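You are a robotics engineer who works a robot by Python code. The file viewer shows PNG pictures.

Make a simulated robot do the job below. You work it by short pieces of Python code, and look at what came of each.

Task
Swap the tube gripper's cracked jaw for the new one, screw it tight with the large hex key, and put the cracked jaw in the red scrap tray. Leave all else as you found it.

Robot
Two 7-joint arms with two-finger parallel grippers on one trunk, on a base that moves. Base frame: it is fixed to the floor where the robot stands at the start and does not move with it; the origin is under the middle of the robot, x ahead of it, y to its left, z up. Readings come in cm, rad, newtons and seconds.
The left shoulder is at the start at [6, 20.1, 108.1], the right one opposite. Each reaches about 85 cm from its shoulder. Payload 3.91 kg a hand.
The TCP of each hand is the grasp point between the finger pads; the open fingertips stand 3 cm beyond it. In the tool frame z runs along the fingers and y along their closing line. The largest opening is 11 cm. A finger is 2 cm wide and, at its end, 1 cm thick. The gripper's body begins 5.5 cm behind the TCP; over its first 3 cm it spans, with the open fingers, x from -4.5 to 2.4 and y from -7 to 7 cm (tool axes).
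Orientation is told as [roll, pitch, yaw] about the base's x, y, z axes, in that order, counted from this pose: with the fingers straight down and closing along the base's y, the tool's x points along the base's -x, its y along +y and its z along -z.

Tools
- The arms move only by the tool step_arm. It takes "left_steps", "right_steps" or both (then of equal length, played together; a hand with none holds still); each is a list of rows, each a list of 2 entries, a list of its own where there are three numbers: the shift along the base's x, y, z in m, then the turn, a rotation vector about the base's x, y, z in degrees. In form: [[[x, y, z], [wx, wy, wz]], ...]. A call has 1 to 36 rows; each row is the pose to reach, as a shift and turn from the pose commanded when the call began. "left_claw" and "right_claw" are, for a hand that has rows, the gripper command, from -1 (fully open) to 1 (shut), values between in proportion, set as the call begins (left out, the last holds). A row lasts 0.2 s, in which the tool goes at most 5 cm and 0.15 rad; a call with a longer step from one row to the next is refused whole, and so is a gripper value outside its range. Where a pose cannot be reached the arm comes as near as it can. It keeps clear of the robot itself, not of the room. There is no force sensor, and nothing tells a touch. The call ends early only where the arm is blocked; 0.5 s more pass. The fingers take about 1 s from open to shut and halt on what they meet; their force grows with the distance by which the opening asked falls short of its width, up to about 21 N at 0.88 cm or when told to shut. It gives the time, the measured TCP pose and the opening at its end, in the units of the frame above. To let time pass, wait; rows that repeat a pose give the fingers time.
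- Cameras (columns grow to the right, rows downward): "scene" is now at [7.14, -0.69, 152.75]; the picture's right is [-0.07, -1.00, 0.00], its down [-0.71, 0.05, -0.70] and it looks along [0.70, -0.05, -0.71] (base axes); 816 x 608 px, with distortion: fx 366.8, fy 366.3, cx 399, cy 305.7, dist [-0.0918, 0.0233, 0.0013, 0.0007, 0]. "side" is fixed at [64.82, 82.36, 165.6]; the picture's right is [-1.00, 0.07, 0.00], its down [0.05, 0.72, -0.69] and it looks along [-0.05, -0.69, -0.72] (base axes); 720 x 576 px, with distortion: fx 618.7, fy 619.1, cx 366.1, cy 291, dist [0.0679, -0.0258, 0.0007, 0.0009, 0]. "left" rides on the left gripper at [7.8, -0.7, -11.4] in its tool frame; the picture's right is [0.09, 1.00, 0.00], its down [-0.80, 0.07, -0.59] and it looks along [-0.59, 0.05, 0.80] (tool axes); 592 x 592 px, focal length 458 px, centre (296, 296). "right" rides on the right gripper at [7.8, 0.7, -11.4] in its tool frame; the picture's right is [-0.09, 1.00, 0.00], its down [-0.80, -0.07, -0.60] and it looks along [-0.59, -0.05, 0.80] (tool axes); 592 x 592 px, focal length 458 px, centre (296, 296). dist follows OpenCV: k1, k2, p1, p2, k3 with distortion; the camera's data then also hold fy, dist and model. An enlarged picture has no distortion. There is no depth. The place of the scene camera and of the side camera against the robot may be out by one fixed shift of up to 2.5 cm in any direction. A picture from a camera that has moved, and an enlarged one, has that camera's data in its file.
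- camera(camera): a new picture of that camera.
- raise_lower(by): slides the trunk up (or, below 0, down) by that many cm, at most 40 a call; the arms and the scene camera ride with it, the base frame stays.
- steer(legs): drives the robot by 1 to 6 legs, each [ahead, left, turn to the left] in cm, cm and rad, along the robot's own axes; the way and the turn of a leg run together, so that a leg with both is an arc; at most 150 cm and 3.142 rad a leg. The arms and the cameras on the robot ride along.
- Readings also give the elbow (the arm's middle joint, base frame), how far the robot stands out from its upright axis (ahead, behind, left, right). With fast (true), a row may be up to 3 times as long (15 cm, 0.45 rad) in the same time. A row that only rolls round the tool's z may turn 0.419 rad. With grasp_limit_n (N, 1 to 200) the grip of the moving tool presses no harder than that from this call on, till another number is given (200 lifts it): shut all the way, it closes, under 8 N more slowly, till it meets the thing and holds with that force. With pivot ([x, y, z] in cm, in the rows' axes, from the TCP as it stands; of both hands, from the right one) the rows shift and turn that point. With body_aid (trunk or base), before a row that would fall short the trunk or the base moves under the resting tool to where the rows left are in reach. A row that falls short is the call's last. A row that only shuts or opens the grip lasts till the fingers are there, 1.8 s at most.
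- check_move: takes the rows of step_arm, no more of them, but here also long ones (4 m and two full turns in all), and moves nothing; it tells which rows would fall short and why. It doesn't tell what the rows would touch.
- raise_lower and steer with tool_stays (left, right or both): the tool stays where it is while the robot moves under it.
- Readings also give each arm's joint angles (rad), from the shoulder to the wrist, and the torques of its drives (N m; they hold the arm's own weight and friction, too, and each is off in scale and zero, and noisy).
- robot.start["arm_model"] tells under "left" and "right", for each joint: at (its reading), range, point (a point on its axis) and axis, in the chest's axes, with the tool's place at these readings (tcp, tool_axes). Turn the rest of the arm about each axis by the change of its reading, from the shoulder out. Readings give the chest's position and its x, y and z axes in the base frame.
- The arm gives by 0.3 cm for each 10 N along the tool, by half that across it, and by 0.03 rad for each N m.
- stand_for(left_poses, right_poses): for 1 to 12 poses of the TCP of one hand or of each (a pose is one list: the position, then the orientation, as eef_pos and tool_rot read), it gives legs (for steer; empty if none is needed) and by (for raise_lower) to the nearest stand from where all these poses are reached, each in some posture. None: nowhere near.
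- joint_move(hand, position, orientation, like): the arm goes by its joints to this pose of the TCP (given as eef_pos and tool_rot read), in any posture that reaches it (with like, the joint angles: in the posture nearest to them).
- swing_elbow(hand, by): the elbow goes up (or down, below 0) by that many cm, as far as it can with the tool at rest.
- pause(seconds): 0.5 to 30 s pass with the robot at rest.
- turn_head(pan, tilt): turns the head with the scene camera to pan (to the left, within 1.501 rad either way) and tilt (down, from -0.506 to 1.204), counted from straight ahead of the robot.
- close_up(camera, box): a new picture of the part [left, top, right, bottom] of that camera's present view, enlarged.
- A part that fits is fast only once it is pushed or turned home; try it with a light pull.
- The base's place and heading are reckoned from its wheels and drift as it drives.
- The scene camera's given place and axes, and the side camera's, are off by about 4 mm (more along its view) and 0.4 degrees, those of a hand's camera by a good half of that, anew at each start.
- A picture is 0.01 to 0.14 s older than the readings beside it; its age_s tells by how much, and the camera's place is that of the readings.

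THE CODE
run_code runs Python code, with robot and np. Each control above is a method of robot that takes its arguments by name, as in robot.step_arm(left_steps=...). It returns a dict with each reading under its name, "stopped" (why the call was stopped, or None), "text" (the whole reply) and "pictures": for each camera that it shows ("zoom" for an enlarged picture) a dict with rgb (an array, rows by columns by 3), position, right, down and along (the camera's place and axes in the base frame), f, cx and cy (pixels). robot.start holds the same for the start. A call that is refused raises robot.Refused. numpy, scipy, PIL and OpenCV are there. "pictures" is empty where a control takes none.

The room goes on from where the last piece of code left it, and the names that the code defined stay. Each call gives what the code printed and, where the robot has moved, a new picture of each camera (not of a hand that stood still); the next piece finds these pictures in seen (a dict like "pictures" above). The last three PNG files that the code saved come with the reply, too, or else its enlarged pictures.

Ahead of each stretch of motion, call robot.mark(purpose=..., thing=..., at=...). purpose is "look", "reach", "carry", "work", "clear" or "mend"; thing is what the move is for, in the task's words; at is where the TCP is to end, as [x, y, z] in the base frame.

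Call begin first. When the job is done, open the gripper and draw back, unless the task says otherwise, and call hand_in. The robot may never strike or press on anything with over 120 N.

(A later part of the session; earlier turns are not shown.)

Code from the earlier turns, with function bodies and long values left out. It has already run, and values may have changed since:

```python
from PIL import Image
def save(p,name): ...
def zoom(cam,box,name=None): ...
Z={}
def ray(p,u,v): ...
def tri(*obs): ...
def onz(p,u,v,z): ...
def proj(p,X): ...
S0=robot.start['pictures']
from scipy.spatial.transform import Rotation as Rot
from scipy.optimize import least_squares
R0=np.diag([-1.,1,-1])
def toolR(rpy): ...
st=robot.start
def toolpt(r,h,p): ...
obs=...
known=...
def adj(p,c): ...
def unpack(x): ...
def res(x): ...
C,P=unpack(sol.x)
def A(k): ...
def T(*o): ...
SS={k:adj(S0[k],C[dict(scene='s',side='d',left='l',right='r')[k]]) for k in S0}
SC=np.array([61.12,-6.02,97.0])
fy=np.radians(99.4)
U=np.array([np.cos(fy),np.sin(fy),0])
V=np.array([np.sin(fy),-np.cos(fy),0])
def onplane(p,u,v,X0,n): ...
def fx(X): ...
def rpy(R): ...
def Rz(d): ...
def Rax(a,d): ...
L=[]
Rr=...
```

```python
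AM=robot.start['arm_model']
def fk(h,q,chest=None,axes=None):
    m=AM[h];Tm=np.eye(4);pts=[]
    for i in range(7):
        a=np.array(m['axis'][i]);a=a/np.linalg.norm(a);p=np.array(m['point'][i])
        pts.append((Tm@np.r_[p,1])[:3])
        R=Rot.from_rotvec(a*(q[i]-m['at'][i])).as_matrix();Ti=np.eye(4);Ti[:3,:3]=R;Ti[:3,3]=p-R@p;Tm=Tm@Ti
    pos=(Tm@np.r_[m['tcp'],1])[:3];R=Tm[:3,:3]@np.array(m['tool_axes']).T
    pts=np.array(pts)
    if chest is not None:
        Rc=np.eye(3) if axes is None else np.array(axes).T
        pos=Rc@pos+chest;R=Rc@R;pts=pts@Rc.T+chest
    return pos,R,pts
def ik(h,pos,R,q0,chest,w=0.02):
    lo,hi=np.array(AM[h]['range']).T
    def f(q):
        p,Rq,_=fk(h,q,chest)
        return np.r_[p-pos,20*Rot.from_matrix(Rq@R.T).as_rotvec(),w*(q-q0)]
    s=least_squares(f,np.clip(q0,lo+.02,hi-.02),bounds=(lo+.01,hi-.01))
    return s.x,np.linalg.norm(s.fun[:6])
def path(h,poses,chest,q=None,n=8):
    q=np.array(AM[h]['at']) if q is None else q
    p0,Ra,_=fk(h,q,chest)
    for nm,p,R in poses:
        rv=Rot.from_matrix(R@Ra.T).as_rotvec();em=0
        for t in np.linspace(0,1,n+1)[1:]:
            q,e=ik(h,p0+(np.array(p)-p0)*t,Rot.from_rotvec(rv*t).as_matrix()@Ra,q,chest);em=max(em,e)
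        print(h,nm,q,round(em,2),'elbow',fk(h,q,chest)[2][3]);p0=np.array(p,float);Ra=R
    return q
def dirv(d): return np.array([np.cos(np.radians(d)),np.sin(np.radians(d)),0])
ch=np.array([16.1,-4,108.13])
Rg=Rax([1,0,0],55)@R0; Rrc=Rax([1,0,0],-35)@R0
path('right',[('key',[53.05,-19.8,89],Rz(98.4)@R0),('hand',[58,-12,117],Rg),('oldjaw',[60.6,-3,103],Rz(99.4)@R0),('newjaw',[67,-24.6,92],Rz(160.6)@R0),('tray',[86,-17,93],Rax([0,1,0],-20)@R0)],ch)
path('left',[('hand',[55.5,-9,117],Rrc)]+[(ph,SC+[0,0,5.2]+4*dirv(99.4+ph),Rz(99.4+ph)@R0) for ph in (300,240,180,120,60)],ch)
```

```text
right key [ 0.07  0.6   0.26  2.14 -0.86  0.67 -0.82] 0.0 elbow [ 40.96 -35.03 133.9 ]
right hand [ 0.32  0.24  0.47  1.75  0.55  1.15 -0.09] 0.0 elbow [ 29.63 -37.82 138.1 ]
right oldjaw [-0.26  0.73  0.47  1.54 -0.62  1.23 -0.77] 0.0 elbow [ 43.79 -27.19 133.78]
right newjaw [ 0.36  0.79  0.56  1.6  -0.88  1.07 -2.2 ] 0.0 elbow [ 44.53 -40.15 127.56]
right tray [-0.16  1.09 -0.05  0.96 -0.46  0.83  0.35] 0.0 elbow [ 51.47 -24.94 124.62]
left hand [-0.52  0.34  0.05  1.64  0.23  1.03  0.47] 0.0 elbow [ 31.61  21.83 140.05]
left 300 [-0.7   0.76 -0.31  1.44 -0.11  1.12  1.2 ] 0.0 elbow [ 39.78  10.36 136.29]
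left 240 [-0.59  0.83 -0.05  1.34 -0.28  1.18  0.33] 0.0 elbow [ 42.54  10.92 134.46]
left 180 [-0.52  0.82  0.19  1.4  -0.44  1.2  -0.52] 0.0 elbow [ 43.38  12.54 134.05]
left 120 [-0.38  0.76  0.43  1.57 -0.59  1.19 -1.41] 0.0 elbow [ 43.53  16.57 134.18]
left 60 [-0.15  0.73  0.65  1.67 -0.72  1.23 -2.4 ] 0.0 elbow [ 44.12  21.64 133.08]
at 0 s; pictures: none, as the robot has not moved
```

```python
robot.mark(purpose='reach',thing='large hex key',at=[56.7,-18.4,113.5])
r=robot.steer(legs=[[16,0,0]])
print(r['text'])
```

```text
clock: 1.8
left_eef_pos: [51.14, 14.04, 120.3]
left_tool_rot: [0.0, 0.001, 0.0]
left_width: 10.97
left_joint angles: [-0.576, 0.086, -0.045, 1.648, -0.297, 1.592, 0.552]
left_joint torques: [-2.4, -5.21, 2.01, -6.39, 0.05, 0.04, 0.0]
left_elbow: [24.44, 30.2, 140.06]
right_eef_pos: [56.62, -18.18, 113.45]
right_tool_rot: [0.0, 0.003, -0.001]
right_width: 10.97
right_joint angles: [-0.138, 0.192, 0.187, 1.688, -0.372, 1.396, 0.414]
right_joint torques: [-2.98, -8.64, 1.81, -5.74, 0.19, 0.06, -0.08]
right_elbow: [28.45, -30.45, 139.61]
trunk travel left (down, up): [-52.5, 6.5]
robot x, y, heading: [16.02, 0.15, -0.002]
stands out: [45.6, 28.7, 37.7, 37.9]
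chest position: [16.07, 0.19, 108.12]
chest axes: [[1.0, 0.0002, -0.0017], [-0.0002, 1.0, 0.0001], [0.0017, -0.0001, 1.0]]
head pan, tilt: [-0.068, 0.787]
at 2 s; pictures: scene, right, left, side
```

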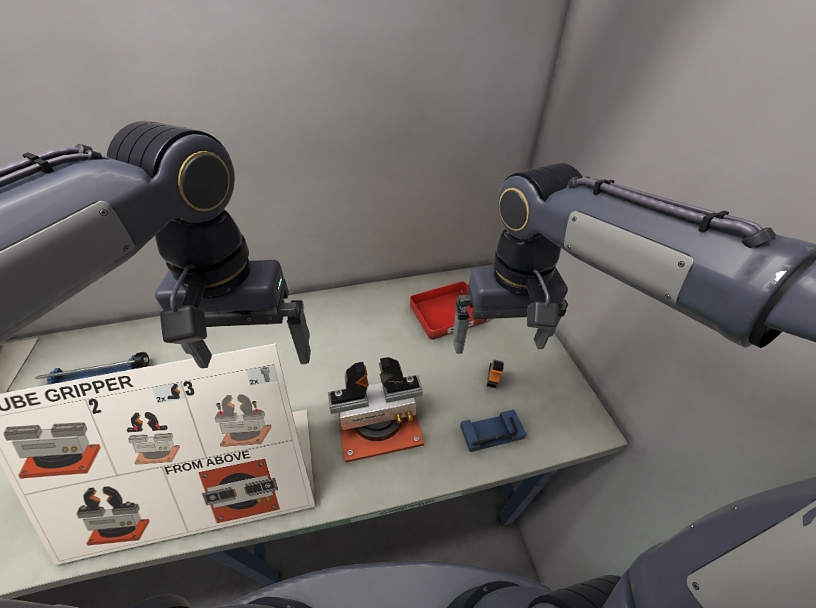

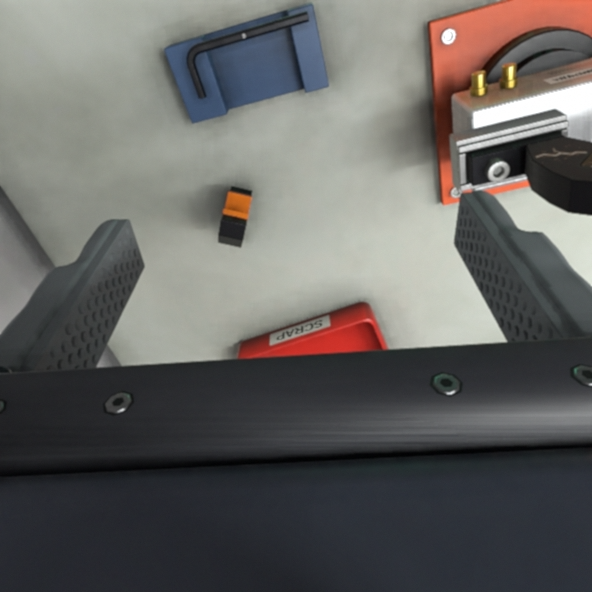

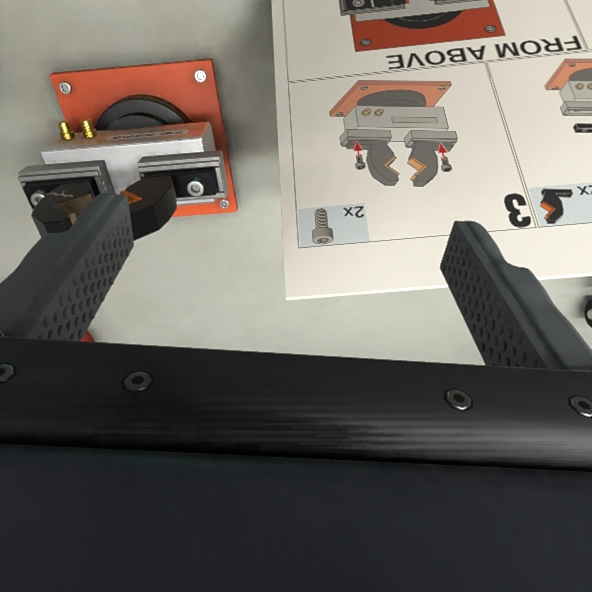

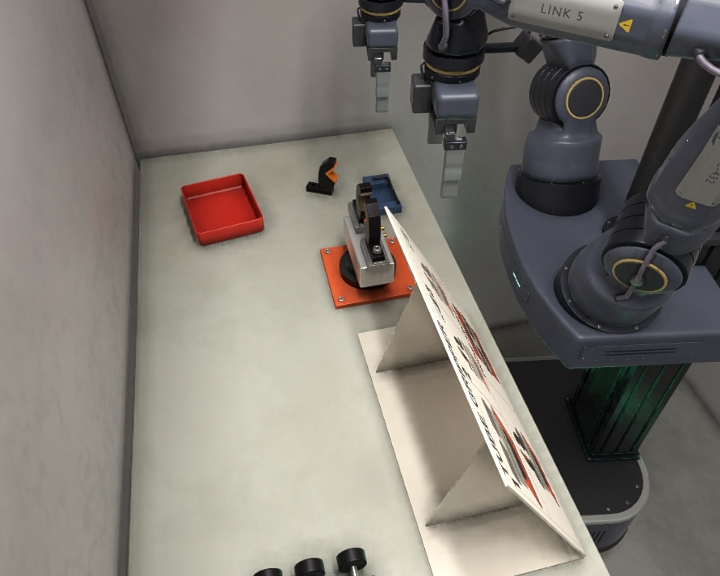

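```python
st1=r; S1=dict(seen)
Z['r4']=zoom('right',[430,100,560,230],'r4.png')
Z['l3']=zoom('left',[10,50,245,285],'l3.png')
Z['s8']=zoom('scene',[90,350,300,480],'s8.png')
```

```text
at 2 s; pictures: r4.png, l3.png, s8.png
```

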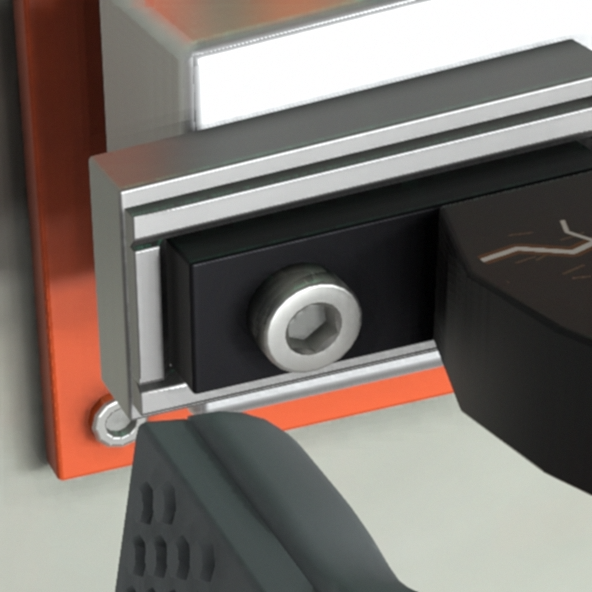

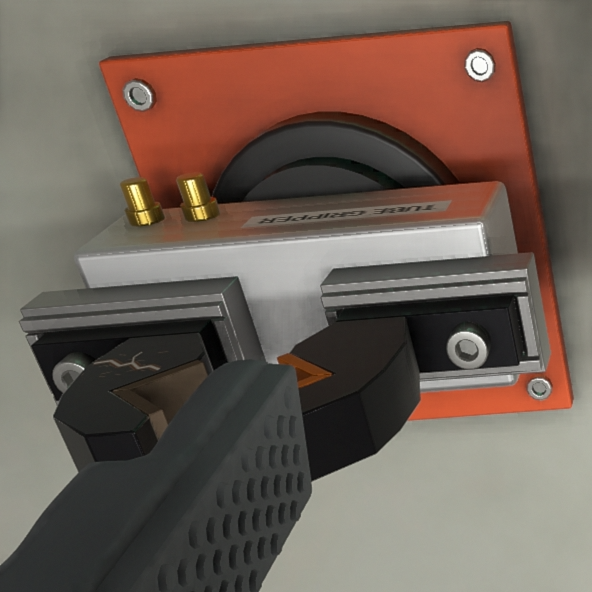

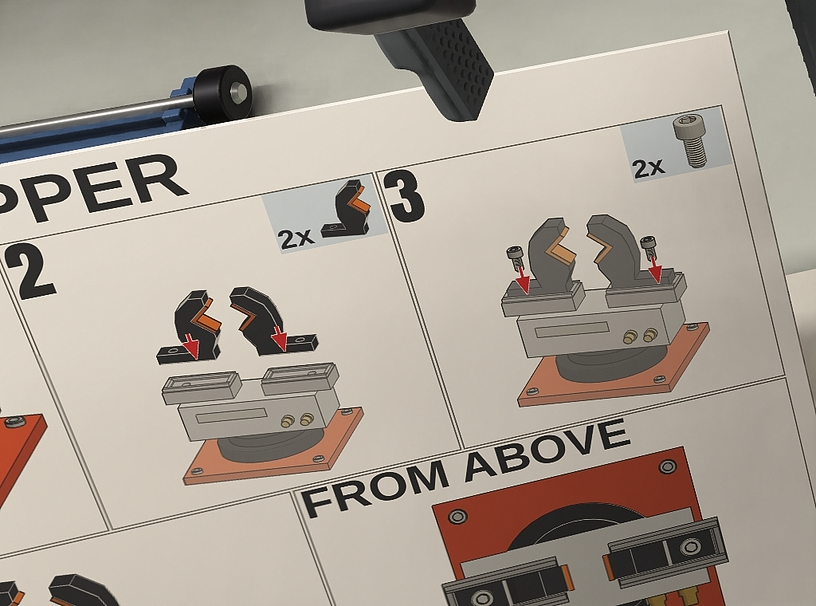

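```python
Z['s9']=zoom('scene',[320,350,440,465],'s9.png')
Z['s10']=zoom('scene',[445,350,545,455],'s10.png')
Z['r5']=zoom('right',[160,0,335,175],'r5.png')
```

```text
at 2 s; pictures: s9.png, s10.png, r5.png
```

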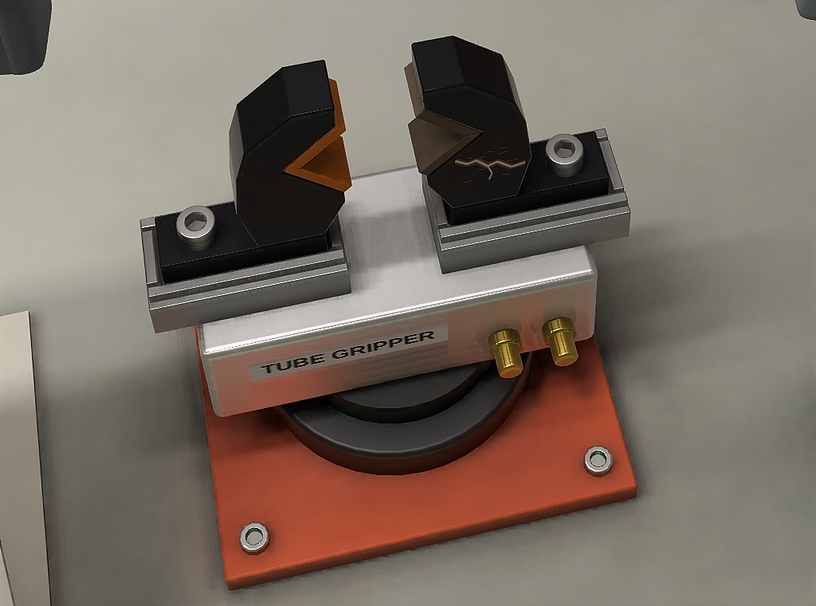

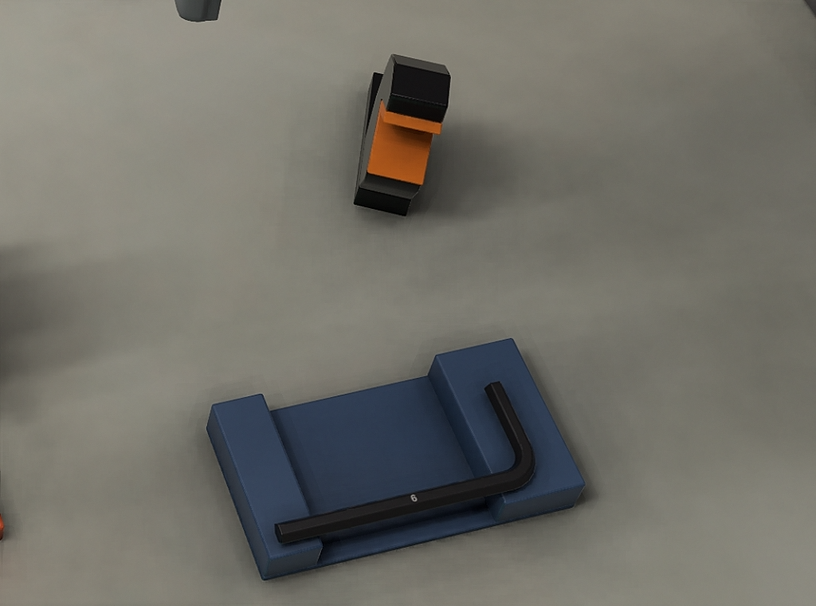

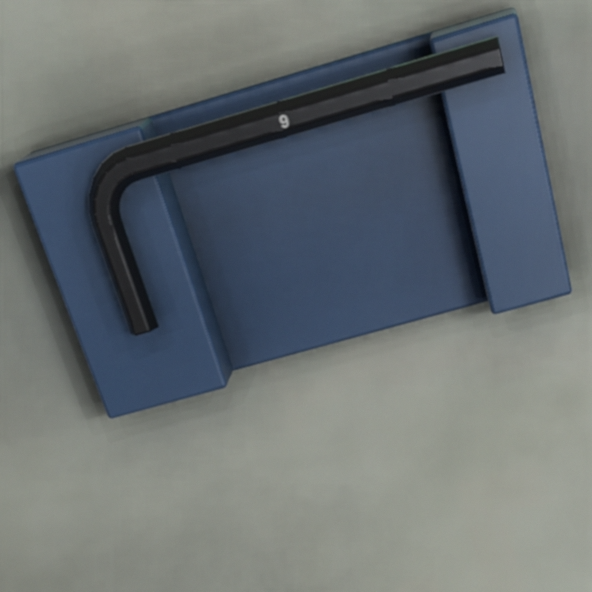

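```python
STOP={k:0 for k in ['s1','s2','s3','s4','s5','s6','s7','d1','d2','d3','d4','d5','r1','r2','r3','l1','l2']}
STOP.update({k:1 for k in ['r4','l3','s8','s9','s10','r5']})
obs['NL']+=[('l3',480,66),('s9',254,536)]
obs['NR']+=[('l3',138,95),('s9',598,459)]
obs['Lscrew']+=[('l3',467,349),('s9',195,219)]
obs['Rscrew']=[('s3',490,297),('r4',312.5,327),('s9',564,149)]
obs['FL']=[('d4',218,499),('l3',539,388)]
obs['FR']=[('d4',154,267),('r4',116,421)]
obs['pNL']+=[('l3',511,25),('s9',226,582)]
obs['pNR']+=[('l3',101,63),('s9',636,486)]
obs['pFL']+=[('l3',573,406)]
obs['pFR']+=[('r4',61,478)]
obs['mark']+=[('s10',414,498),('r5',284,121.5)]
obs['hFR']+=[('s10',513,338),('r5',109,417)]
obs['hNR']+=[('s10',585,484),('r5',16,166)]
obs['hFL']+=[('s10',212,404),('r5',571,292)]
obs['jF1']=[('d2',221,320),('s5',380,198),('r1',290,470),('s10',354,204)]
obs['jT1']=[('d2',214,97),('s10',444,64)]
obs['jT2']=[('d2',236,132),('s10',391,94)]
def camR(p): return np.array([p['right'],p['down'],p['along']]).T
def corr(p,m,n=None,drift=None):
    # m: mount error in camera axes; n: per-stop noise (world); drift: world change
    q=dict(p);Rc=camR(p);pos=np.array(p['position'])+Rc@m[:3];Rc=Rc@Rot.from_rotvec(m[3:6]).as_matrix()
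    if n is not None: pos=pos+n[:3];Rc=Rot.from_rotvec(n[3:6]).as_matrix()@Rc
    if drift is not None:
        Rd=Rz(np.degrees(drift[2]));pos=Rd@pos+[drift[0],drift[1],0];Rc=Rd@Rc
    q['position']=pos;q['right'],q['down'],q['along']=Rc.T
    return q
class BA:
    def __init__(s):
        s.names=list(obs);s.groups=sorted({(k[0],STOP[k]) for n in obs for k,_,_ in obs[n] if k[0]!='d'}|{(k[0],STOP[k]) for k,_,_,_ in known if k[0]!='d'})
        x0=np.r_[np.zeros(30+6*len(s.groups)),np.concatenate([tri(*[(A(k),u,v) for k,u,v in obs[n]])[0] for n in s.names])]
        s.sol=least_squares(s.res,x0,x_scale='jac');s.x=s.sol.x;s.P=dict(zip(s.names,s.x[30+6*len(s.groups):].reshape(-1,3)))
    def cam(s,k,x=None,p=None,stop=None):
        x=s.x if x is None else x;c=k[0];i='sdlr'.index(c);p=Z[k] if p is None else p
        stop=STOP.get(k,-1) if stop is None else stop
        n=None
        if (c,stop) in s.groups: j=s.groups.index((c,stop));n=x[30+6*j:36+6*j]
        q=corr(p,x[3+6*i:9+6*i],n,x[27:30] if (stop==0 or c=='d') else None)
        if c in 'sd': q['position']=q['position']+x[:3]
        return q
    def res(s,x):
        P=x[30+6*len(s.groups):].reshape(-1,3);r=[];cams={}
        def cm(k):
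            if k not in cams: cams[k]=s.cam(k,x)
            return cams[k]
        for n,X in zip(s.names,P):
            for k,u,v in obs[n]: r+=list((proj(cm(k),X)-[u,v])/1.2)
        for k,u,v,X in known:
            if STOP[k]==0: X=Rz(np.degrees(x[29]))@X+[x[27],x[28],0]
            r+=list((proj(cm(k),X)-[u,v])/5)
        r+=list(x[:3]/1.5)
        for i,c in enumerate('sdlr'):
            f=1 if c in 'sd' else .55
            r+=list(x[3+6*i:6+6*i]/(.3*f))+list(x[6+6*i:9+6*i]/(np.radians(.3)*f))
        r+=list(x[27:30]/[.3,.3,.005])
        for j in range(len(s.groups)): r+=list(x[30+6*j:33+6*j]/.07)+list(x[33+6*j:36+6*j]/.0015)
        return np.array(r)
ba=BA();print(ba.sol.cost,'shift',ba.x[:3],'drift',ba.x[27:30])
for i,c in enumerate('sdlr'): print(c,ba.x[3+6*i:6+6*i],np.degrees(ba.x[6+6*i:9+6*i]))
for n in ba.P: print(n,ba.P[n])
zk=ba.P['hFR'][2]
for a in [(503,56),(390,89),(165,152),(105,215),(144,331)]: print(a,onz(ba.cam('r5'),*a,zk+.3))
for a in [(432,40),(494,313),(143,131),(224,386)]: print(a,onz(ba.cam('r5'),*a,zk))
```

```text
40.718769901368326 shift [ 0.87 -0.81 -0.25] drift [-0.2   0.06  0.  ]
s [ 0.09  0.12 -0.03] [ 0.33 -0.07 -0.21]
d [-0.14  0.01 -0.09] [ 0.17 -0.11 -0.25]
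l [ 0.17 -0.04 -0.06] [0.12 0.06 0.11]
r [-0.09 -0.13  0.13] [-0.11 -0.11 -0.06]
NL [52.57  5.59 86.21]
NR [54.61 -6.87 86.23]
Lscrew [58.78  6.76 97.01]
pNL [51.26  6.64 85.67]
pNR [53.69 -8.18 85.82]
pFL [66.02  9.05 85.83]
pFR [68.46 -5.77 85.85]
mark [ 53.18 -21.77  87.37]
hFR [ 59.03 -26.98  86.68]
hNR [ 53.57 -27.81  86.74]
hFL [ 57.22 -15.82  86.62]
brass [56.4  -5.74 90.49]
Rscrew [60.91 -5.89 96.99]
FL [65.08  7.63 86.17]
FR [67.13 -4.91 86.21]
jF1 [ 65.92 -23.19  84.99]
jT1 [ 65.91 -24.85  93.58]
jT2 [ 65.1  -22.85  93.33]
(503, 56) [ 52.43 -17.05  86.98]
(390, 89) [ 52.82 -19.48  86.98]
(165, 152) [ 53.56 -24.46  86.98]
(105, 215) [ 54.66 -26.03  86.98]
(144, 331) [ 57.12 -25.68  86.98]
(432, 40) [ 52.04 -18.51  86.68]
(494, 313) [ 57.5  -17.62  86.68]
(143, 131) [ 53.16 -24.91  86.68]
(224, 386) [ 58.56 -24.11  86.68]
at 2 s; pictures: none, as the robot has not moved
```

```python
from scipy.interpolate import PchipInterpolator
CMD={'left':[np.array([51.08,14.08,120.26]),R0.copy()],'right':[np.array([56.62,-18.18,113.47]),Rax([0,1,0],.1)@R0]}
LOG=[]
def claw(w): return float(np.clip(1-2*w/11.0,-1,1))
def dense(h,wps,n=400):
    # smooth way through the waypoints (pos,R), from the commanded pose
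    Ps=[CMD[h][0]]+[np.array(p,float) for p,_ in wps];Rs=[CMD[h][1]]+[R for _,R in wps]
    rv=[Rot.from_matrix(Rs[i+1]@Rs[i].T).as_rotvec() for i in range(len(wps))]
    d=[max(np.linalg.norm(Ps[i+1]-Ps[i])/4,np.linalg.norm(rv[i])/.14,1e-3) for i in range(len(wps))]
    s=np.r_[0,np.cumsum(d)];f=PchipInterpolator(s,np.array(Ps)) if len(wps)>1 else (lambda t:Ps[0]+(Ps[1]-Ps[0])*t/s[-1])
    def at(t):
        t=t*s[-1];i=min(np.searchsorted(s,t,side='right')-1,len(wps)-1)
        return np.array(f(t)),Rot.from_rotvec(rv[i]*(t-s[i])/d[i]).as_matrix()@Rs[i]
    return at
def ease(n,a=.2):
    t=np.linspace(0,1,201);v=np.minimum(1,np.minimum(t,1-t)/a+.15);c=np.r_[0,np.cumsum((v[1:]+v[:-1])/2)]
    return np.interp(np.linspace(0,1,n+1)[1:],t,c/c[-1])
def steps_ok(h,poses,v,w):
    p0,Ra=CMD[h]
    for p,R in poses:
        if np.linalg.norm(p-p0)>v or Rot.from_matrix(R@Ra.T).magnitude()>w: return False
        p0,Ra=p,R
    return True
def plan(v=4.0,w=.145,n=1,a=.2,**hw):
    fs={h:(x if callable(x) else dense(h,x)) for h,x in hw.items()}
    while True:
        out={h:[f(t) for t in ease(n,a)] for h,f in fs.items()}
        if all(steps_ok(h,out[h],v,w) for h in out): return out
        n+=1
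def rows(h,poses):
    p0,Ra=CMD[h]
    return [[[float(x) for x in (p-p0)/100],[float(x) for x in np.degrees(Rot.from_matrix(R@Ra.T).as_rotvec())]] for p,R in poses]
def check(pl):
    print(robot.check_move(**{h+'_steps':rows(h,ps[:36]) for h,ps in pl.items()})['text'])
def report(r,hs=('left','right')):
    for h in hs:
        print(h,'pos',r[h+'_eef_pos'],'err',np.array(r[h+'_eef_pos'])-CMD[h][0],'rot err deg',np.degrees(Rot.from_matrix(toolR(r[h+'_tool_rot'])@CMD[h][1].T).as_rotvec()),'w',r[h+'_width'])
        print('   q',r[h+'_joint angles'],'tau',r[h+'_joint torques'])
    print('stopped',r['stopped'],'clock',r['clock'],'chest',r['chest position'])
def run(pl,quiet=False,**kw):
    global last
    n=len(next(iter(pl.values())))
    for i in range(0,n,36):
        r=robot.step_arm(**{h+'_steps':rows(h,ps[i:i+36]) for h,ps in pl.items()},**(kw if i==0 else {}))
        for h,ps in pl.items(): CMD[h]=[np.array(ps[i:i+36][-1][0]),np.array(ps[i:i+36][-1][1])]
        last=r;LOG.append((dict(r,pictures=None),{h:[CMD[h][0].copy(),CMD[h][1].copy()] for h in CMD}))
        if r['stopped']: print('STOPPED',r['text']);break
    if not quiet: report(r,list(pl))
    return r
K0=np.array([53.82,-26.15,87.0]);kyaw=98.67
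G=K0+6.5*dirv(kyaw);Rk=Rz(kyaw)@R0
pl=plan(right=[(G+[0,0,6],Rk)]);print(len(pl['right']));check(pl)
robot.mark(purpose='reach',thing='large hex key',at=list(G+[0,0,6]))
r=run(pl,right_claw=claw(2.6));print(r['text'])
```

```text
14
every row is in reach
right pos [52.72, -19.69, 93.12] err [-0.12  0.03  0.12] rot err deg [-0.17 -0.03 -0.01] w 2.64
   q [0.141, 0.415, 0.253, 2.145, -0.695, 0.754, -1.077] tau [-3.03, -9.79, 2.07, -3.59, 0.19, 0.08, -0.14]
stopped None clock 5.7 chest [16.08, 0.27, 108.19]
clock: 5.7
left_eef_pos: [51.1, 13.99, 120.29]
left_tool_rot: [0.0, 0.001, 0.0]
left_width: 10.97
left_joint angles: [-0.576, 0.084, -0.045, 1.648, -0.297, 1.592, 0.552]
left_joint torques: [-2.33, -4.43, 1.86, -6.45, 0.03, -0.02, -0.04]
left_elbow: [24.44, 30.2, 140.06]
right_eef_pos: [52.72, -19.69, 93.12]
right_tool_rot: [0.0, 0.003, 1.722]
right_width: 2.64
right_joint angles: [0.141, 0.415, 0.253, 2.145, -0.695, 0.754, -1.077]
right_joint torques: [-3.03, -9.79, 2.07, -3.59, 0.19, 0.08, -0.14]
right_elbow: [35.35, -32.53, 136.71]
right joints allow a turn about the tool's z of: [5.76, -2.094]
trunk travel left (down, up): [-52.5, 6.5]
robot x, y, heading: [16.0, 0.15, -0.002]
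stands out: [42.7, 28.7, 37.7, 39.4]
chest position: [16.08, 0.27, 108.19]
chest axes: [[1.0, 0.0002, -0.0013], [-0.0002, 1.0, 0.0001], [0.0013, -0.0001, 1.0]]
head pan, tilt: [-0.068, 0.787]
at 6 s; pictures: scene, right, side
```

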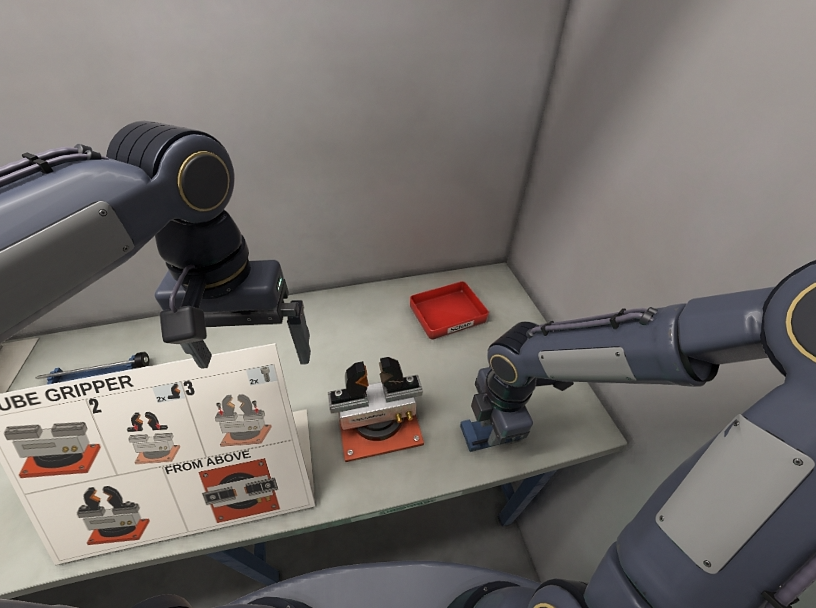

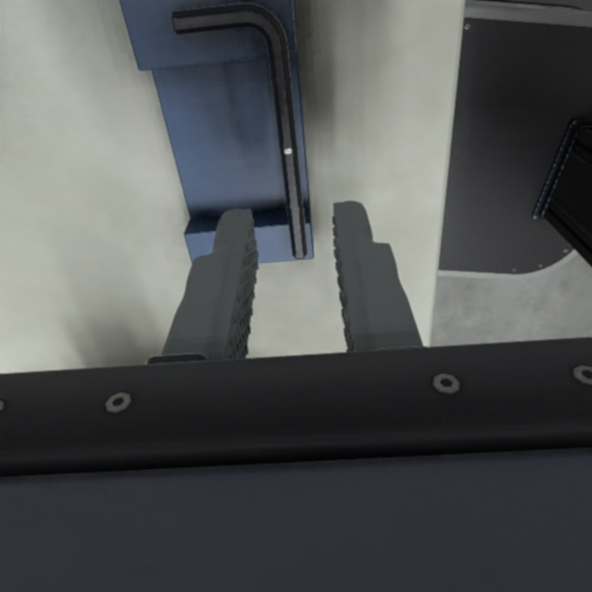

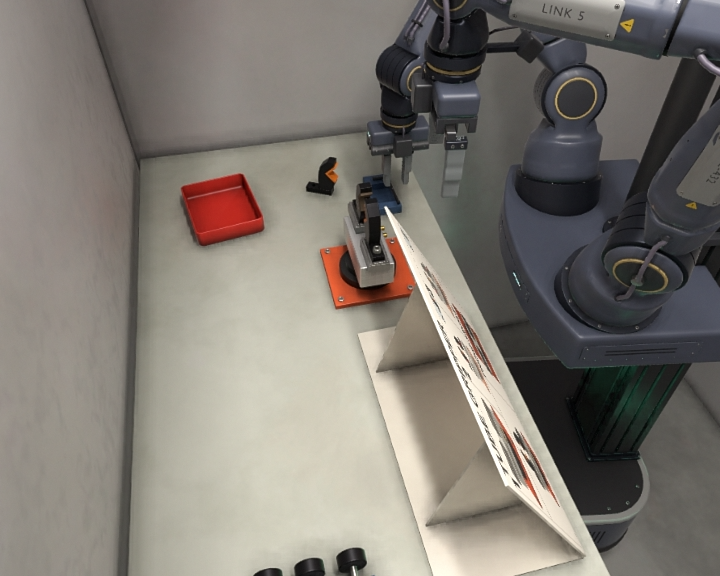

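```python
from PIL import ImageDraw
Z['r6']=zoom('right',[120,0,400,280]);STOP['r6']=2
Z['d6']=zoom('side',[345,130,445,220]);STOP['d6']=2
def overlay(p,pts,name,lines=(),scale=1):
    im=Image.fromarray(p['rgb']).convert('RGB')
    if scale!=1: im=im.resize((im.width*scale,im.height*scale),Image.BICUBIC)
    d=ImageDraw.Draw(im)
    f=lambda X:(proj(p,X)+.5)*scale-.5
    for X in pts:
        u,v=f(X);d.line([u-4,v,u+4,v],fill=(255,0,0));d.line([u,v-4,u,v+4],fill=(255,0,0))
    for L in lines: d.line([tuple(f(X)) for X in L],fill=(0,255,0))
    im.save(name)
fing=[toolpt(r,'right',[x,y,3]) for x in(-1,1) for y in(-1.32,1.32)]
pts=[ba.P[k] for k in('mark','hFR','hNR','hFL')]+fing
ln=[[K0+3.35*dirv(kyaw-90),K0,K0+9.2*dirv(kyaw)]]
overlay(ba.cam('r6'),pts,'a.png',ln,2);overlay(ba.cam('d6'),pts,'b.png',ln)
```

```text
at 6 s; pictures: a.png, b.png
```

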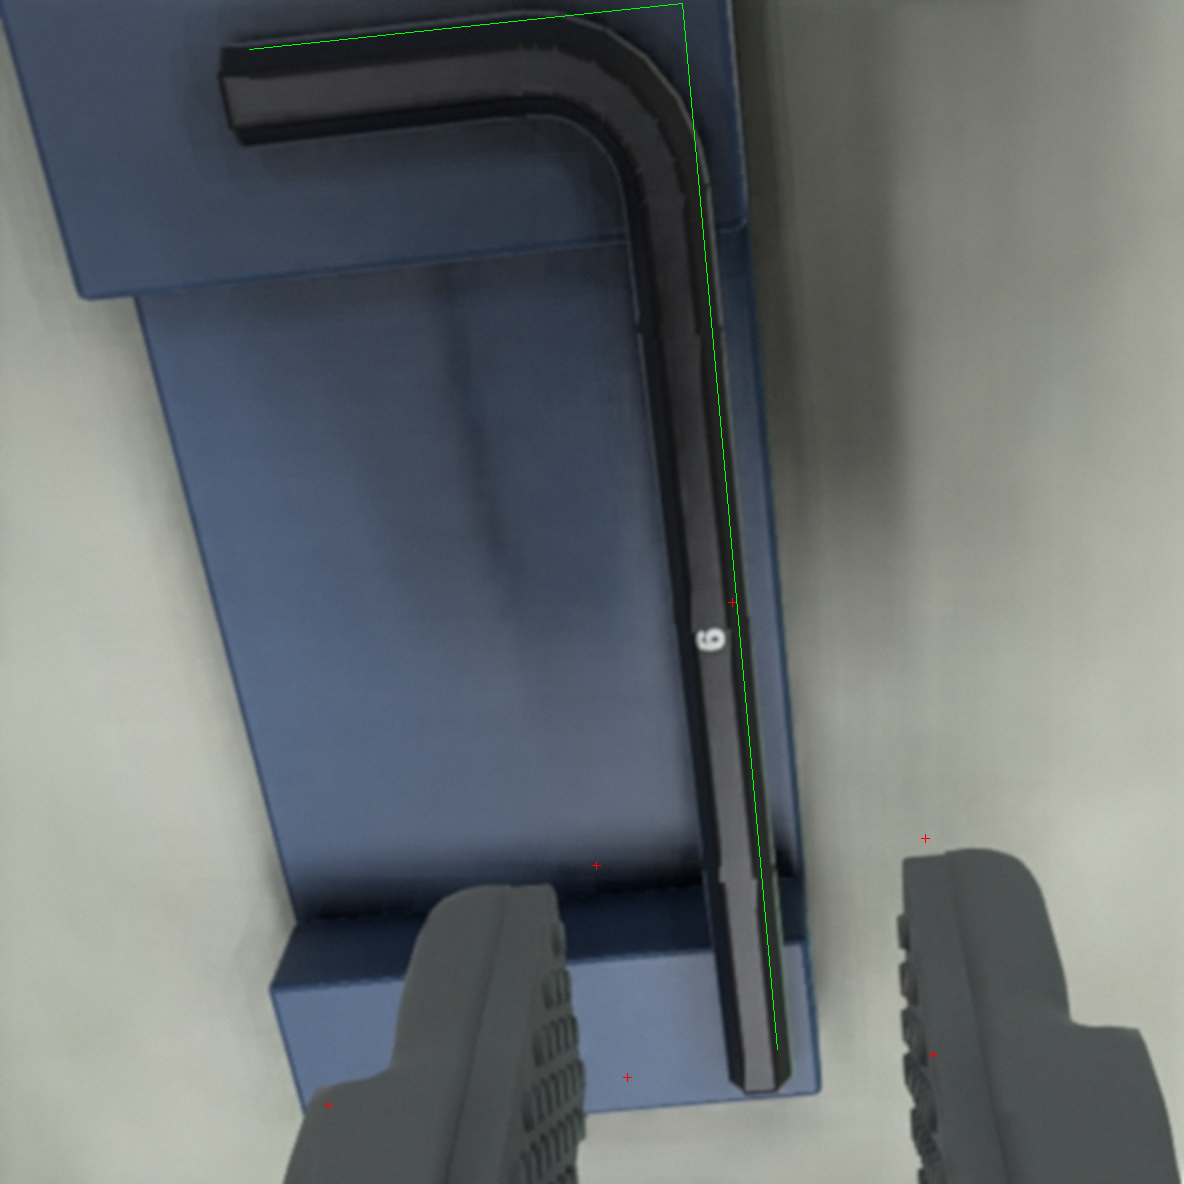

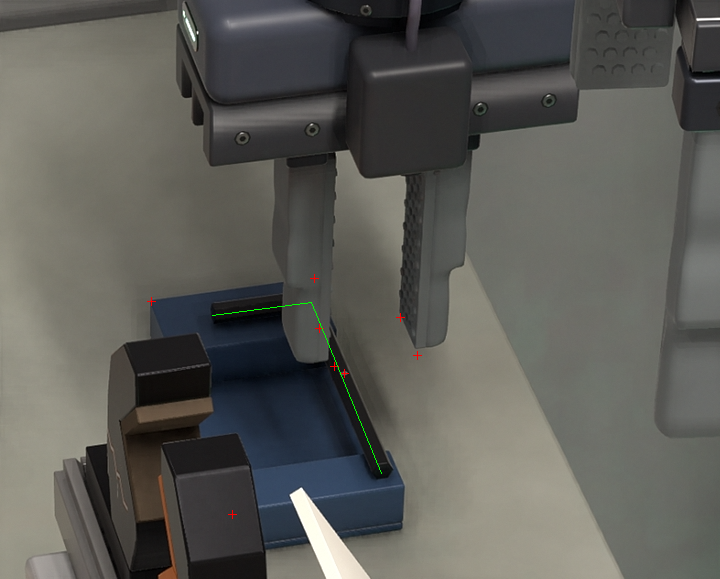

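```python
st2=r;S2=dict(seen)
CT={}
for h,L in (('right',[(st,S0),(st1,S1),(st2,S2)]),('left',[(st,S0),(st1,S1)])):
    ps=[];Rs=[]
    for rr,S in L:
        Rt=toolR(rr[h+'_tool_rot']);ps.append(Rt.T@(S[h]['position']-np.array(rr[h+'_eef_pos'])));Rs.append(Rt.T@camR(S[h]))
        print(h,ps[-1],np.round(Rs[-1],4).tolist())
    CT[h]=(np.mean(ps,0),Rot.from_matrix(Rs).mean().as_matrix())
Z['r7']=zoom('right',[210,180,380,350],'r7.png');STOP['r7']=2
Z['l4']=zoom('left',[70,175,170,275],'l4.png');Z['l5']=zoom('left',[420,200,520,300],'l5.png')
```

```text
right [  7.75   0.83 -11.47] [[-0.0865, -0.801, -0.5926], [0.9963, -0.0708, -0.0497], [-0.0022, -0.5946, 0.8041]]
right [  7.61   0.73 -11.6 ] [[-0.0872, -0.8014, -0.5918], [0.9962, -0.0689, -0.0534], [0.002, -0.5941, 0.8044]]
right [  7.6    0.59 -11.53] [[-0.0881, -0.8013, -0.5917], [0.9961, -0.0708, -0.0526], [0.0002, -0.594, 0.8044]]
left [  7.66  -0.88 -11.57] [[0.0869, -0.8027, -0.5901], [0.9962, 0.0705, 0.0508], [0.0008, -0.5923, 0.8057]]
left [  7.65  -0.75 -11.43] [[0.0868, -0.802, -0.5911], [0.9962, 0.0693, 0.0522], [-0.001, -0.5934, 0.8049]]
at 6 s; pictures: r7.png, l4.png, l5.png
```

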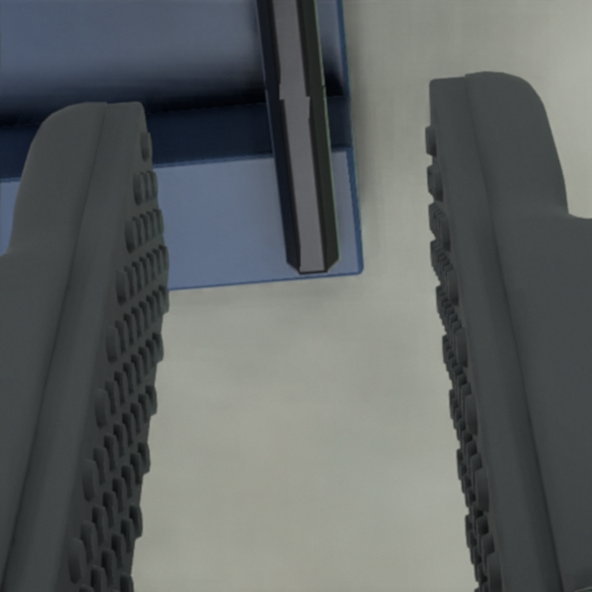

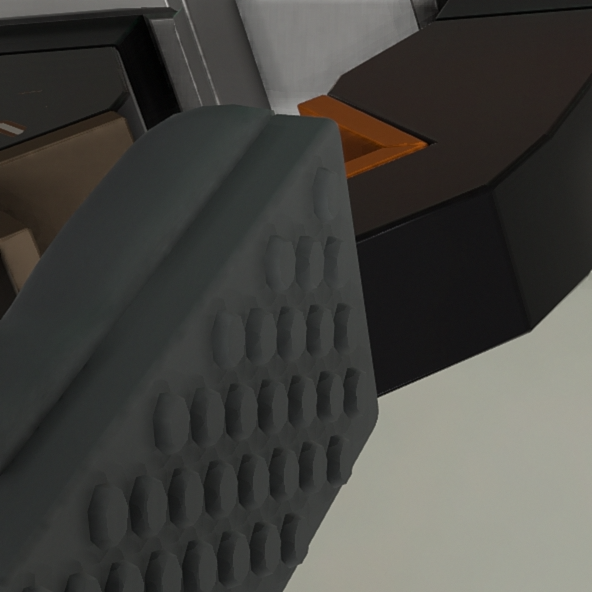

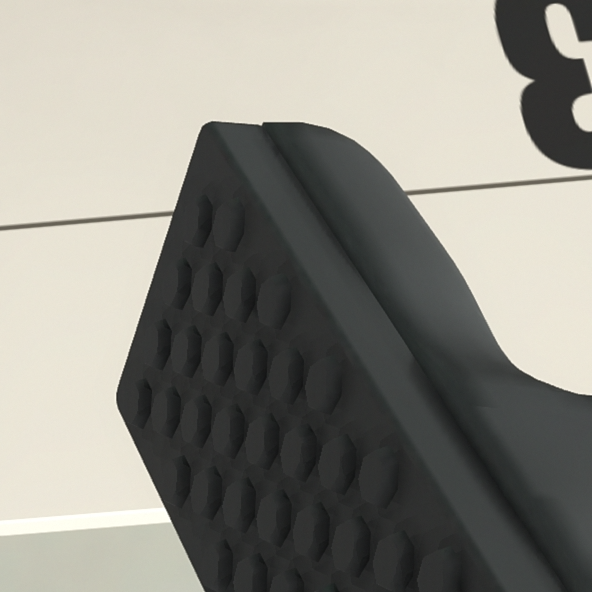

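```python
np.set_printoptions(precision=3,suppress=True)
for p in (S0['left'],S1['left'],Z['l4'],Z['l5']): print(p['position'],np.round(camR(p),4).tolist())
for p in (S0['scene'],S1['scene'],S2['scene']): print(p['position'],np.round(camR(p),4).tolist())
for p in (S0['right'],S1['right'],S2['right']): print(p['position'],np.round(camR(p),4).tolist())
print(robot.camera(camera='left')['text'])
```

```text
[ 27.36  13.03 131.78] [[-0.0869, 0.8021, 0.5909], [0.9962, 0.0705, 0.0508], [-0.0009, 0.5931, -0.8051]]
[ 43.5   13.29 131.74] [[-0.0868, 0.8026, 0.5903], [0.9962, 0.0693, 0.0522], [0.0011, 0.5926, -0.8055]]
[ 43.42  13.22 131.69] [[-0.0874, 0.8021, 0.5907], [0.9962, 0.0698, 0.0527], [0.0011, 0.5931, -0.8052]]
[ 43.42  13.22 131.69] [[-0.0874, 0.8021, 0.5907], [0.9962, 0.0698, 0.0527], [0.0011, 0.5931, -0.8052]]
[  7.14  -0.69 152.75] [[-0.0677, -0.7081, 0.7028], [-0.9977, 0.0481, -0.0477], [0.0, -0.7044, -0.7098]]
[ 23.2   -0.55 152.75] [[-0.0675, -0.7084, 0.7025], [-0.9977, 0.0479, -0.0475], [0.0, -0.7041, -0.7101]]
[ 23.12  -0.55 152.75] [[-0.0675, -0.7082, 0.7028], [-0.9977, 0.0479, -0.0475], [0.0, -0.7044, -0.7098]]
[ 32.93 -17.58 124.99] [[0.0875, 0.8015, 0.5917], [0.9962, -0.0716, -0.0503], [0.0021, 0.5938, -0.8047]]
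[ 49.05 -17.44 125.07] [[0.0882, 0.8031, 0.5893], [0.9961, -0.0697, -0.054], [-0.0023, 0.5917, -0.8062]]
[ 53.28 -27.26 104.67] [[-0.998, -0.051, -0.0368], [-0.0629, 0.8046, 0.5905], [-0.0005, 0.5916, -0.8062]]
taken
at 6 s; pictures: none, as the robot has not moved
```

```python
Z['r0']=S0['right'];STOP['r0']=0;STOP['l4']=STOP['l5']=2;STOP['s11']=2
ST={0:st,1:st1,2:st2}
NOM={'right':(np.array([7.7,.71,-11.5]),CT['right'][1]),'left':(np.array([7.7,-.76,-11.48]),CT['left'][1])}
HN={'l':'left','r':'right'}
fobs=[('l4',338,119,1,-1,10.97,3),('l4',379,417,-1,-1,10.97,3),('l5',206,119,1,1,10.97,3),('l5',115,402,-1,1,10.97,3),
('r2',187,100,1,1,10.97,2),('r2',165,258,-1,1,10.97,2),('r7',142,100,1,-1,2.64,2),('r7',430,80,1,1,2.64,2),('r0',129,219,1,-1,10.97,1),('r0',144.3,265.5,-1,-1,10.97,1)]
obs['mark']+=[('r6',355.5,320)]
obs['hFL']+=[('r6',135.5,494)]
obs['hNL']=[('r6',411,546),('r7',362,274),('r5',517,14),('d2',632,378)]
obs['hFR2']=[('r6',41,149),('r5',224,387),('s10',436,355),('r1',228,317)]
def tool_est(k):
    h=HN[k[0]];rr=ST[STOP[k]];Rt=toolR(rr[h+'_tool_rot']);pt=np.array(rr[h+'_eef_pos'])
    R2=camR(Z[k])@NOM[h][1].T;Rm=Rot.from_matrix([Rt,R2]).mean().as_matrix()
    p2=Z[k]['position']-Rm@NOM[h][0]
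    return (pt+p2)/2,Rm
def mkcam(p,pos,Rc):
    q=dict(p);q['position']=pos;q['right'],q['down'],q['along']=Rc.T;return q
class BA2:
    N=33
    def __init__(s,init=None):
        s.names=list(obs);s.groups=sorted({(k[0],STOP[k]) for n in obs for k,_,_ in obs[n] if k[0]!='d'}|{(k[0],STOP[k]) for k,_,_,_ in known if k[0]!='d'})
        s.TE={k:tool_est(k) for k in Z if k[0] in 'lr' and k in STOP and STOP[k] in ST}
        P0=[init.P[n] if n in init.P else tri(*[(init.cam(k),u,v) for k,u,v in obs[n]])[0] for n in s.names]
        x0=np.r_[np.zeros(s.N+6*len(s.groups)),np.concatenate(P0)]
        s.sol=least_squares(s.res,x0,x_scale='jac',loss='soft_l1');s.x=s.sol.x;s.P=dict(zip(s.names,s.x[s.N+6*len(s.groups):].reshape(-1,3)))
    def mount(s,h,x=None):
        x=s.x if x is None else x;i='sdlr'.index(h[0]);m=x[3+6*i:9+6*i]
        return NOM[h][0]+m[:3],NOM[h][1]@Rot.from_rotvec(m[3:]).as_matrix()
    def tool(s,k,x=None):
        x=s.x if x is None else x;c=k[0];stop=STOP[k]
        pt,Rt=s.TE[k] if k in s.TE else tool_est(k)
        if (c,stop) in s.groups: j=s.groups.index((c,stop));n=x[s.N+6*j:s.N+6+6*j];pt=pt+n[:3];Rt=Rot.from_rotvec(n[3:]).as_matrix()@Rt
        if stop==0: Rd=Rz(np.degrees(x[29]));pt=Rd@pt+[x[27],x[28],0];Rt=Rd@Rt
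        return pt,Rt
    def cam(s,k,x=None):
        x=s.x if x is None else x;c=k[0];i='sdlr'.index(c);p=Z[k];stop=STOP.get(k,-1)
        if c in 'lr':
            pt,Rt=s.tool(k,x);mp,mR=s.mount(HN[c],x);return mkcam(p,pt+Rt@mp,Rt@mR)
        n=None
        if (c,stop) in s.groups: j=s.groups.index((c,stop));n=x[s.N+6*j:s.N+6+6*j]
        q=corr(p,x[3+6*i:9+6*i],n,x[27:30] if (stop==0 or c=='d') else None);q['position']=q['position']+x[:3]
        return q
    def res(s,x):
        P=x[s.N+6*len(s.groups):].reshape(-1,3);r=[];cams={}
        def cm(k):
            if k not in cams: cams[k]=s.cam(k,x)
            return cams[k]
        for n,X in zip(s.names,P):
            for k,u,v in obs[n]: r+=list((proj(cm(k),X)-[u,v])/1.2)
        for k,u,v,X in known:
            if STOP[k]==0: X=Rz(np.degrees(x[29]))@X+[x[27],x[28],0]
            r+=list((proj(cm(k),X)-[u,v])/6)
        for k,u,v,sx,sy,w,sg in fobs:
            r+=list((proj(mkcam(Z[k],*s.mount(HN[k[0]],x)),[sx*(1+x[30]),sy*(w/2+x[31]),3+x[32]])-[u,v])/sg)
        r+=list(x[:3]/1.5)+list(x[30:33]/[.1,.1,.1])
        for i,c in enumerate('sdlr'):
            f=1 if c in 'sd' else .6
            r+=list(x[3+6*i:6+6*i]/(.3*f))+list(x[6+6*i:9+6*i]/(np.radians(.35)*f))
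        r+=list(x[27:30]/[.3,.3,.005])
        for j in range(len(s.groups)): r+=list(x[s.N+6*j:s.N+3+6*j]/.05)+list(x[s.N+3+6*j:s.N+6+6*j]/.001)
        return np.array(r)
    def show(s):
        print(s.sol.cost,'shift',s.x[:3],'drift',s.x[27:30],'finger',s.x[30:33])
        for i,c in enumerate('sdlr'): print(c,s.x[3+6*i:6+6*i],np.degrees(s.x[6+6*i:9+6*i]))
        for n in s.P: print(n,s.P[n],[round(float(np.linalg.norm(proj(s.cam(k),s.P[n])-[u,v])),1) for k,u,v in obs[n]])
        print('finger res',[np.round(proj(mkcam(Z[k],*s.mount(HN[k[0]])),[sx*(1+s.x[30]),sy*(w/2+s.x[31]),3+s.x[32]])-[u,v],1).tolist() for k,u,v,sx,sy,w,sg in fobs])
STOP['l4']=STOP['l5']=2
ba=BA2(ba);ba.show()
pt,Rt=ba.tool('r6');print(pt,rpy(Rt))
zt=ba.P['hFR'][2]+.6
for a in [(380,544),(369,440),(341,150),(111,50),(265,37)]:
    X=onz(ba.cam('r6'),*a,zt);print(a,X,Rt.T@(X-pt))
for a in [(350,477),(200,483)]:
    X=onz(ba.cam('r6'),*a,zt-.6);print('block edge',X,Rt.T@(X-pt))
```

```text
95.15543277761935 shift [ 0.942 -0.941 -0.464] drift [-0.165  0.113  0.   ] finger [-0.031  0.083 -0.088]
s [ 0.015  0.055 -0.025] [ 0.322 -0.2   -0.243]
d [-0.094 -0.012  0.008] [ 0.192 -0.049 -0.328]
l [0.014 0.223 0.1  ] [0.146 0.045 0.141]
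r [-0.054  0.023  0.273] [-0.074 -0.001 -0.103]
NL [52.553  5.694 86.26 ] [0.6, 0.5, 0.7, 0.3, 0.8, 0.1]
NR [54.589 -6.726 86.296] [0.9, 0.4, 0.5, 0.7, 0.5]
Lscrew [58.743  6.85  97.008] [0.4, 0.4, 0.5, 0.6, 2.0]
pNL [51.246  6.745 85.711] [1.4, 0.6, 1.6, 0.7, 1.9]
pNR [53.67  -8.025 85.901] [1.4, 1.9, 0.2, 1.1, 0.6]
pFL [65.954  9.13  85.878] [0.4, 0.6, 1.4]
pFR [68.377 -5.61  85.903] [0.7, 0.7, 0.5]
mark [ 53.153 -21.54   87.478] [1.3, 1.1, 0.8, 0.9, 0.9, 1.3]
hFR [ 58.991 -26.731  86.764] [1.4, 1.0, 1.0, 0.8, 0.6]
hNR [ 53.56  -27.565  86.826] [0.1, 1.0, 1.4, 0.4, 0.3]
hFL [ 57.8   -15.76   85.623] [6.8, 5.6, 3.6, 19.1, 38.2]
brass [56.37  -5.596 90.525] [2.2, 0.7, 0.5]
Rscrew [60.881 -5.757 96.983] [0.6, 0.1, 1.0]
FL [65.01   7.726 86.21 ] [0.0, 0.0]
FR [67.055 -4.76  86.255] [0.6, 0.3]
jF1 [ 65.852 -22.942  85.067] [1.7, 1.6, 0.3, 0.4]
jT1 [ 65.802 -24.655  93.527] [1.8, 6.4]
jT2 [ 65.048 -22.624  93.375] [0.6, 0.6]
hNL [ 51.723 -16.539  86.853] [1.1, 0.4, 0.3, 0.3]
hFR2 [ 58.48  -23.819  86.895] [0.5, 2.3, 0.8, 0.3]
finger res [[-0.4, -1.1], [0.8, 0.8], [-0.8, 1.9], [0.5, -1.6], [-0.7, 0.3], [-0.1, 0.1], [-1.6, 1.4], [0.7, -1.5], [0.4, -0.4], [1.0, 0.8]]
[ 52.788 -19.667  93.156] [-0.     0.003  1.722]
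(380, 544) [ 52.392 -16.877  87.364] [-2.836 -0.027  5.783]
(369, 440) [ 52.764 -19.184  87.364] [-0.499 -0.048  5.79 ]
(341, 150) [ 53.532 -24.206  87.364] [ 4.581 -0.051  5.806]
(111, 50) [ 57.084 -25.363  87.364] [ 6.259 -3.389  5.812]
(265, 37) [ 54.748 -25.686  87.364] [ 6.227 -1.031  5.811]
block edge [ 53.082 -18.057  86.764] [-1.568 -0.532  6.387]
block edge [ 56.129 -17.719  86.764] [-1.444 -3.595  6.388]
at 6 s; pictures: none, as the robot has not moved
```

```python
obs['hFL']=[o for o in obs['hFL'] if o[0]!='r6']
ba=BA2(ba)
def mv(h,d,R=None): return (CMD[h][0]+np.array(d,float),CMD[h][1] if R is None else R)
tgt=mv('right',0.2*dirv(kyaw)+[0.03,0,-3.9])
robot.mark(purpose='reach',thing='large hex key',at=list(tgt[0]))
r=run(plan(v=1.3,right=[tgt]))
KEYPICK=[CMD['right'][0].copy(),CMD['right'][1].copy()]
Z['r8']=zoom('right',[120,0,420,300],'r8.png');Z['d7']=zoom('side',[345,140,445,230],'d7.png')
```

```text
right pos [52.71, -19.45, 89.21] err [-0.13   0.077  0.11 ] rot err deg [-0.17  -0.026 -0.007] w 2.64
   q [0.119, 0.525, 0.183, 2.164, -0.808, 0.637, -0.979] tau [-4.1, -9.86, 1.47, -2.37, 0.06, -0.06, -0.06]
stopped None clock 6.9 chest [16.1, 0.27, 108.19]
at 7 s; pictures: scene, right, side, r8.png, d7.png
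```

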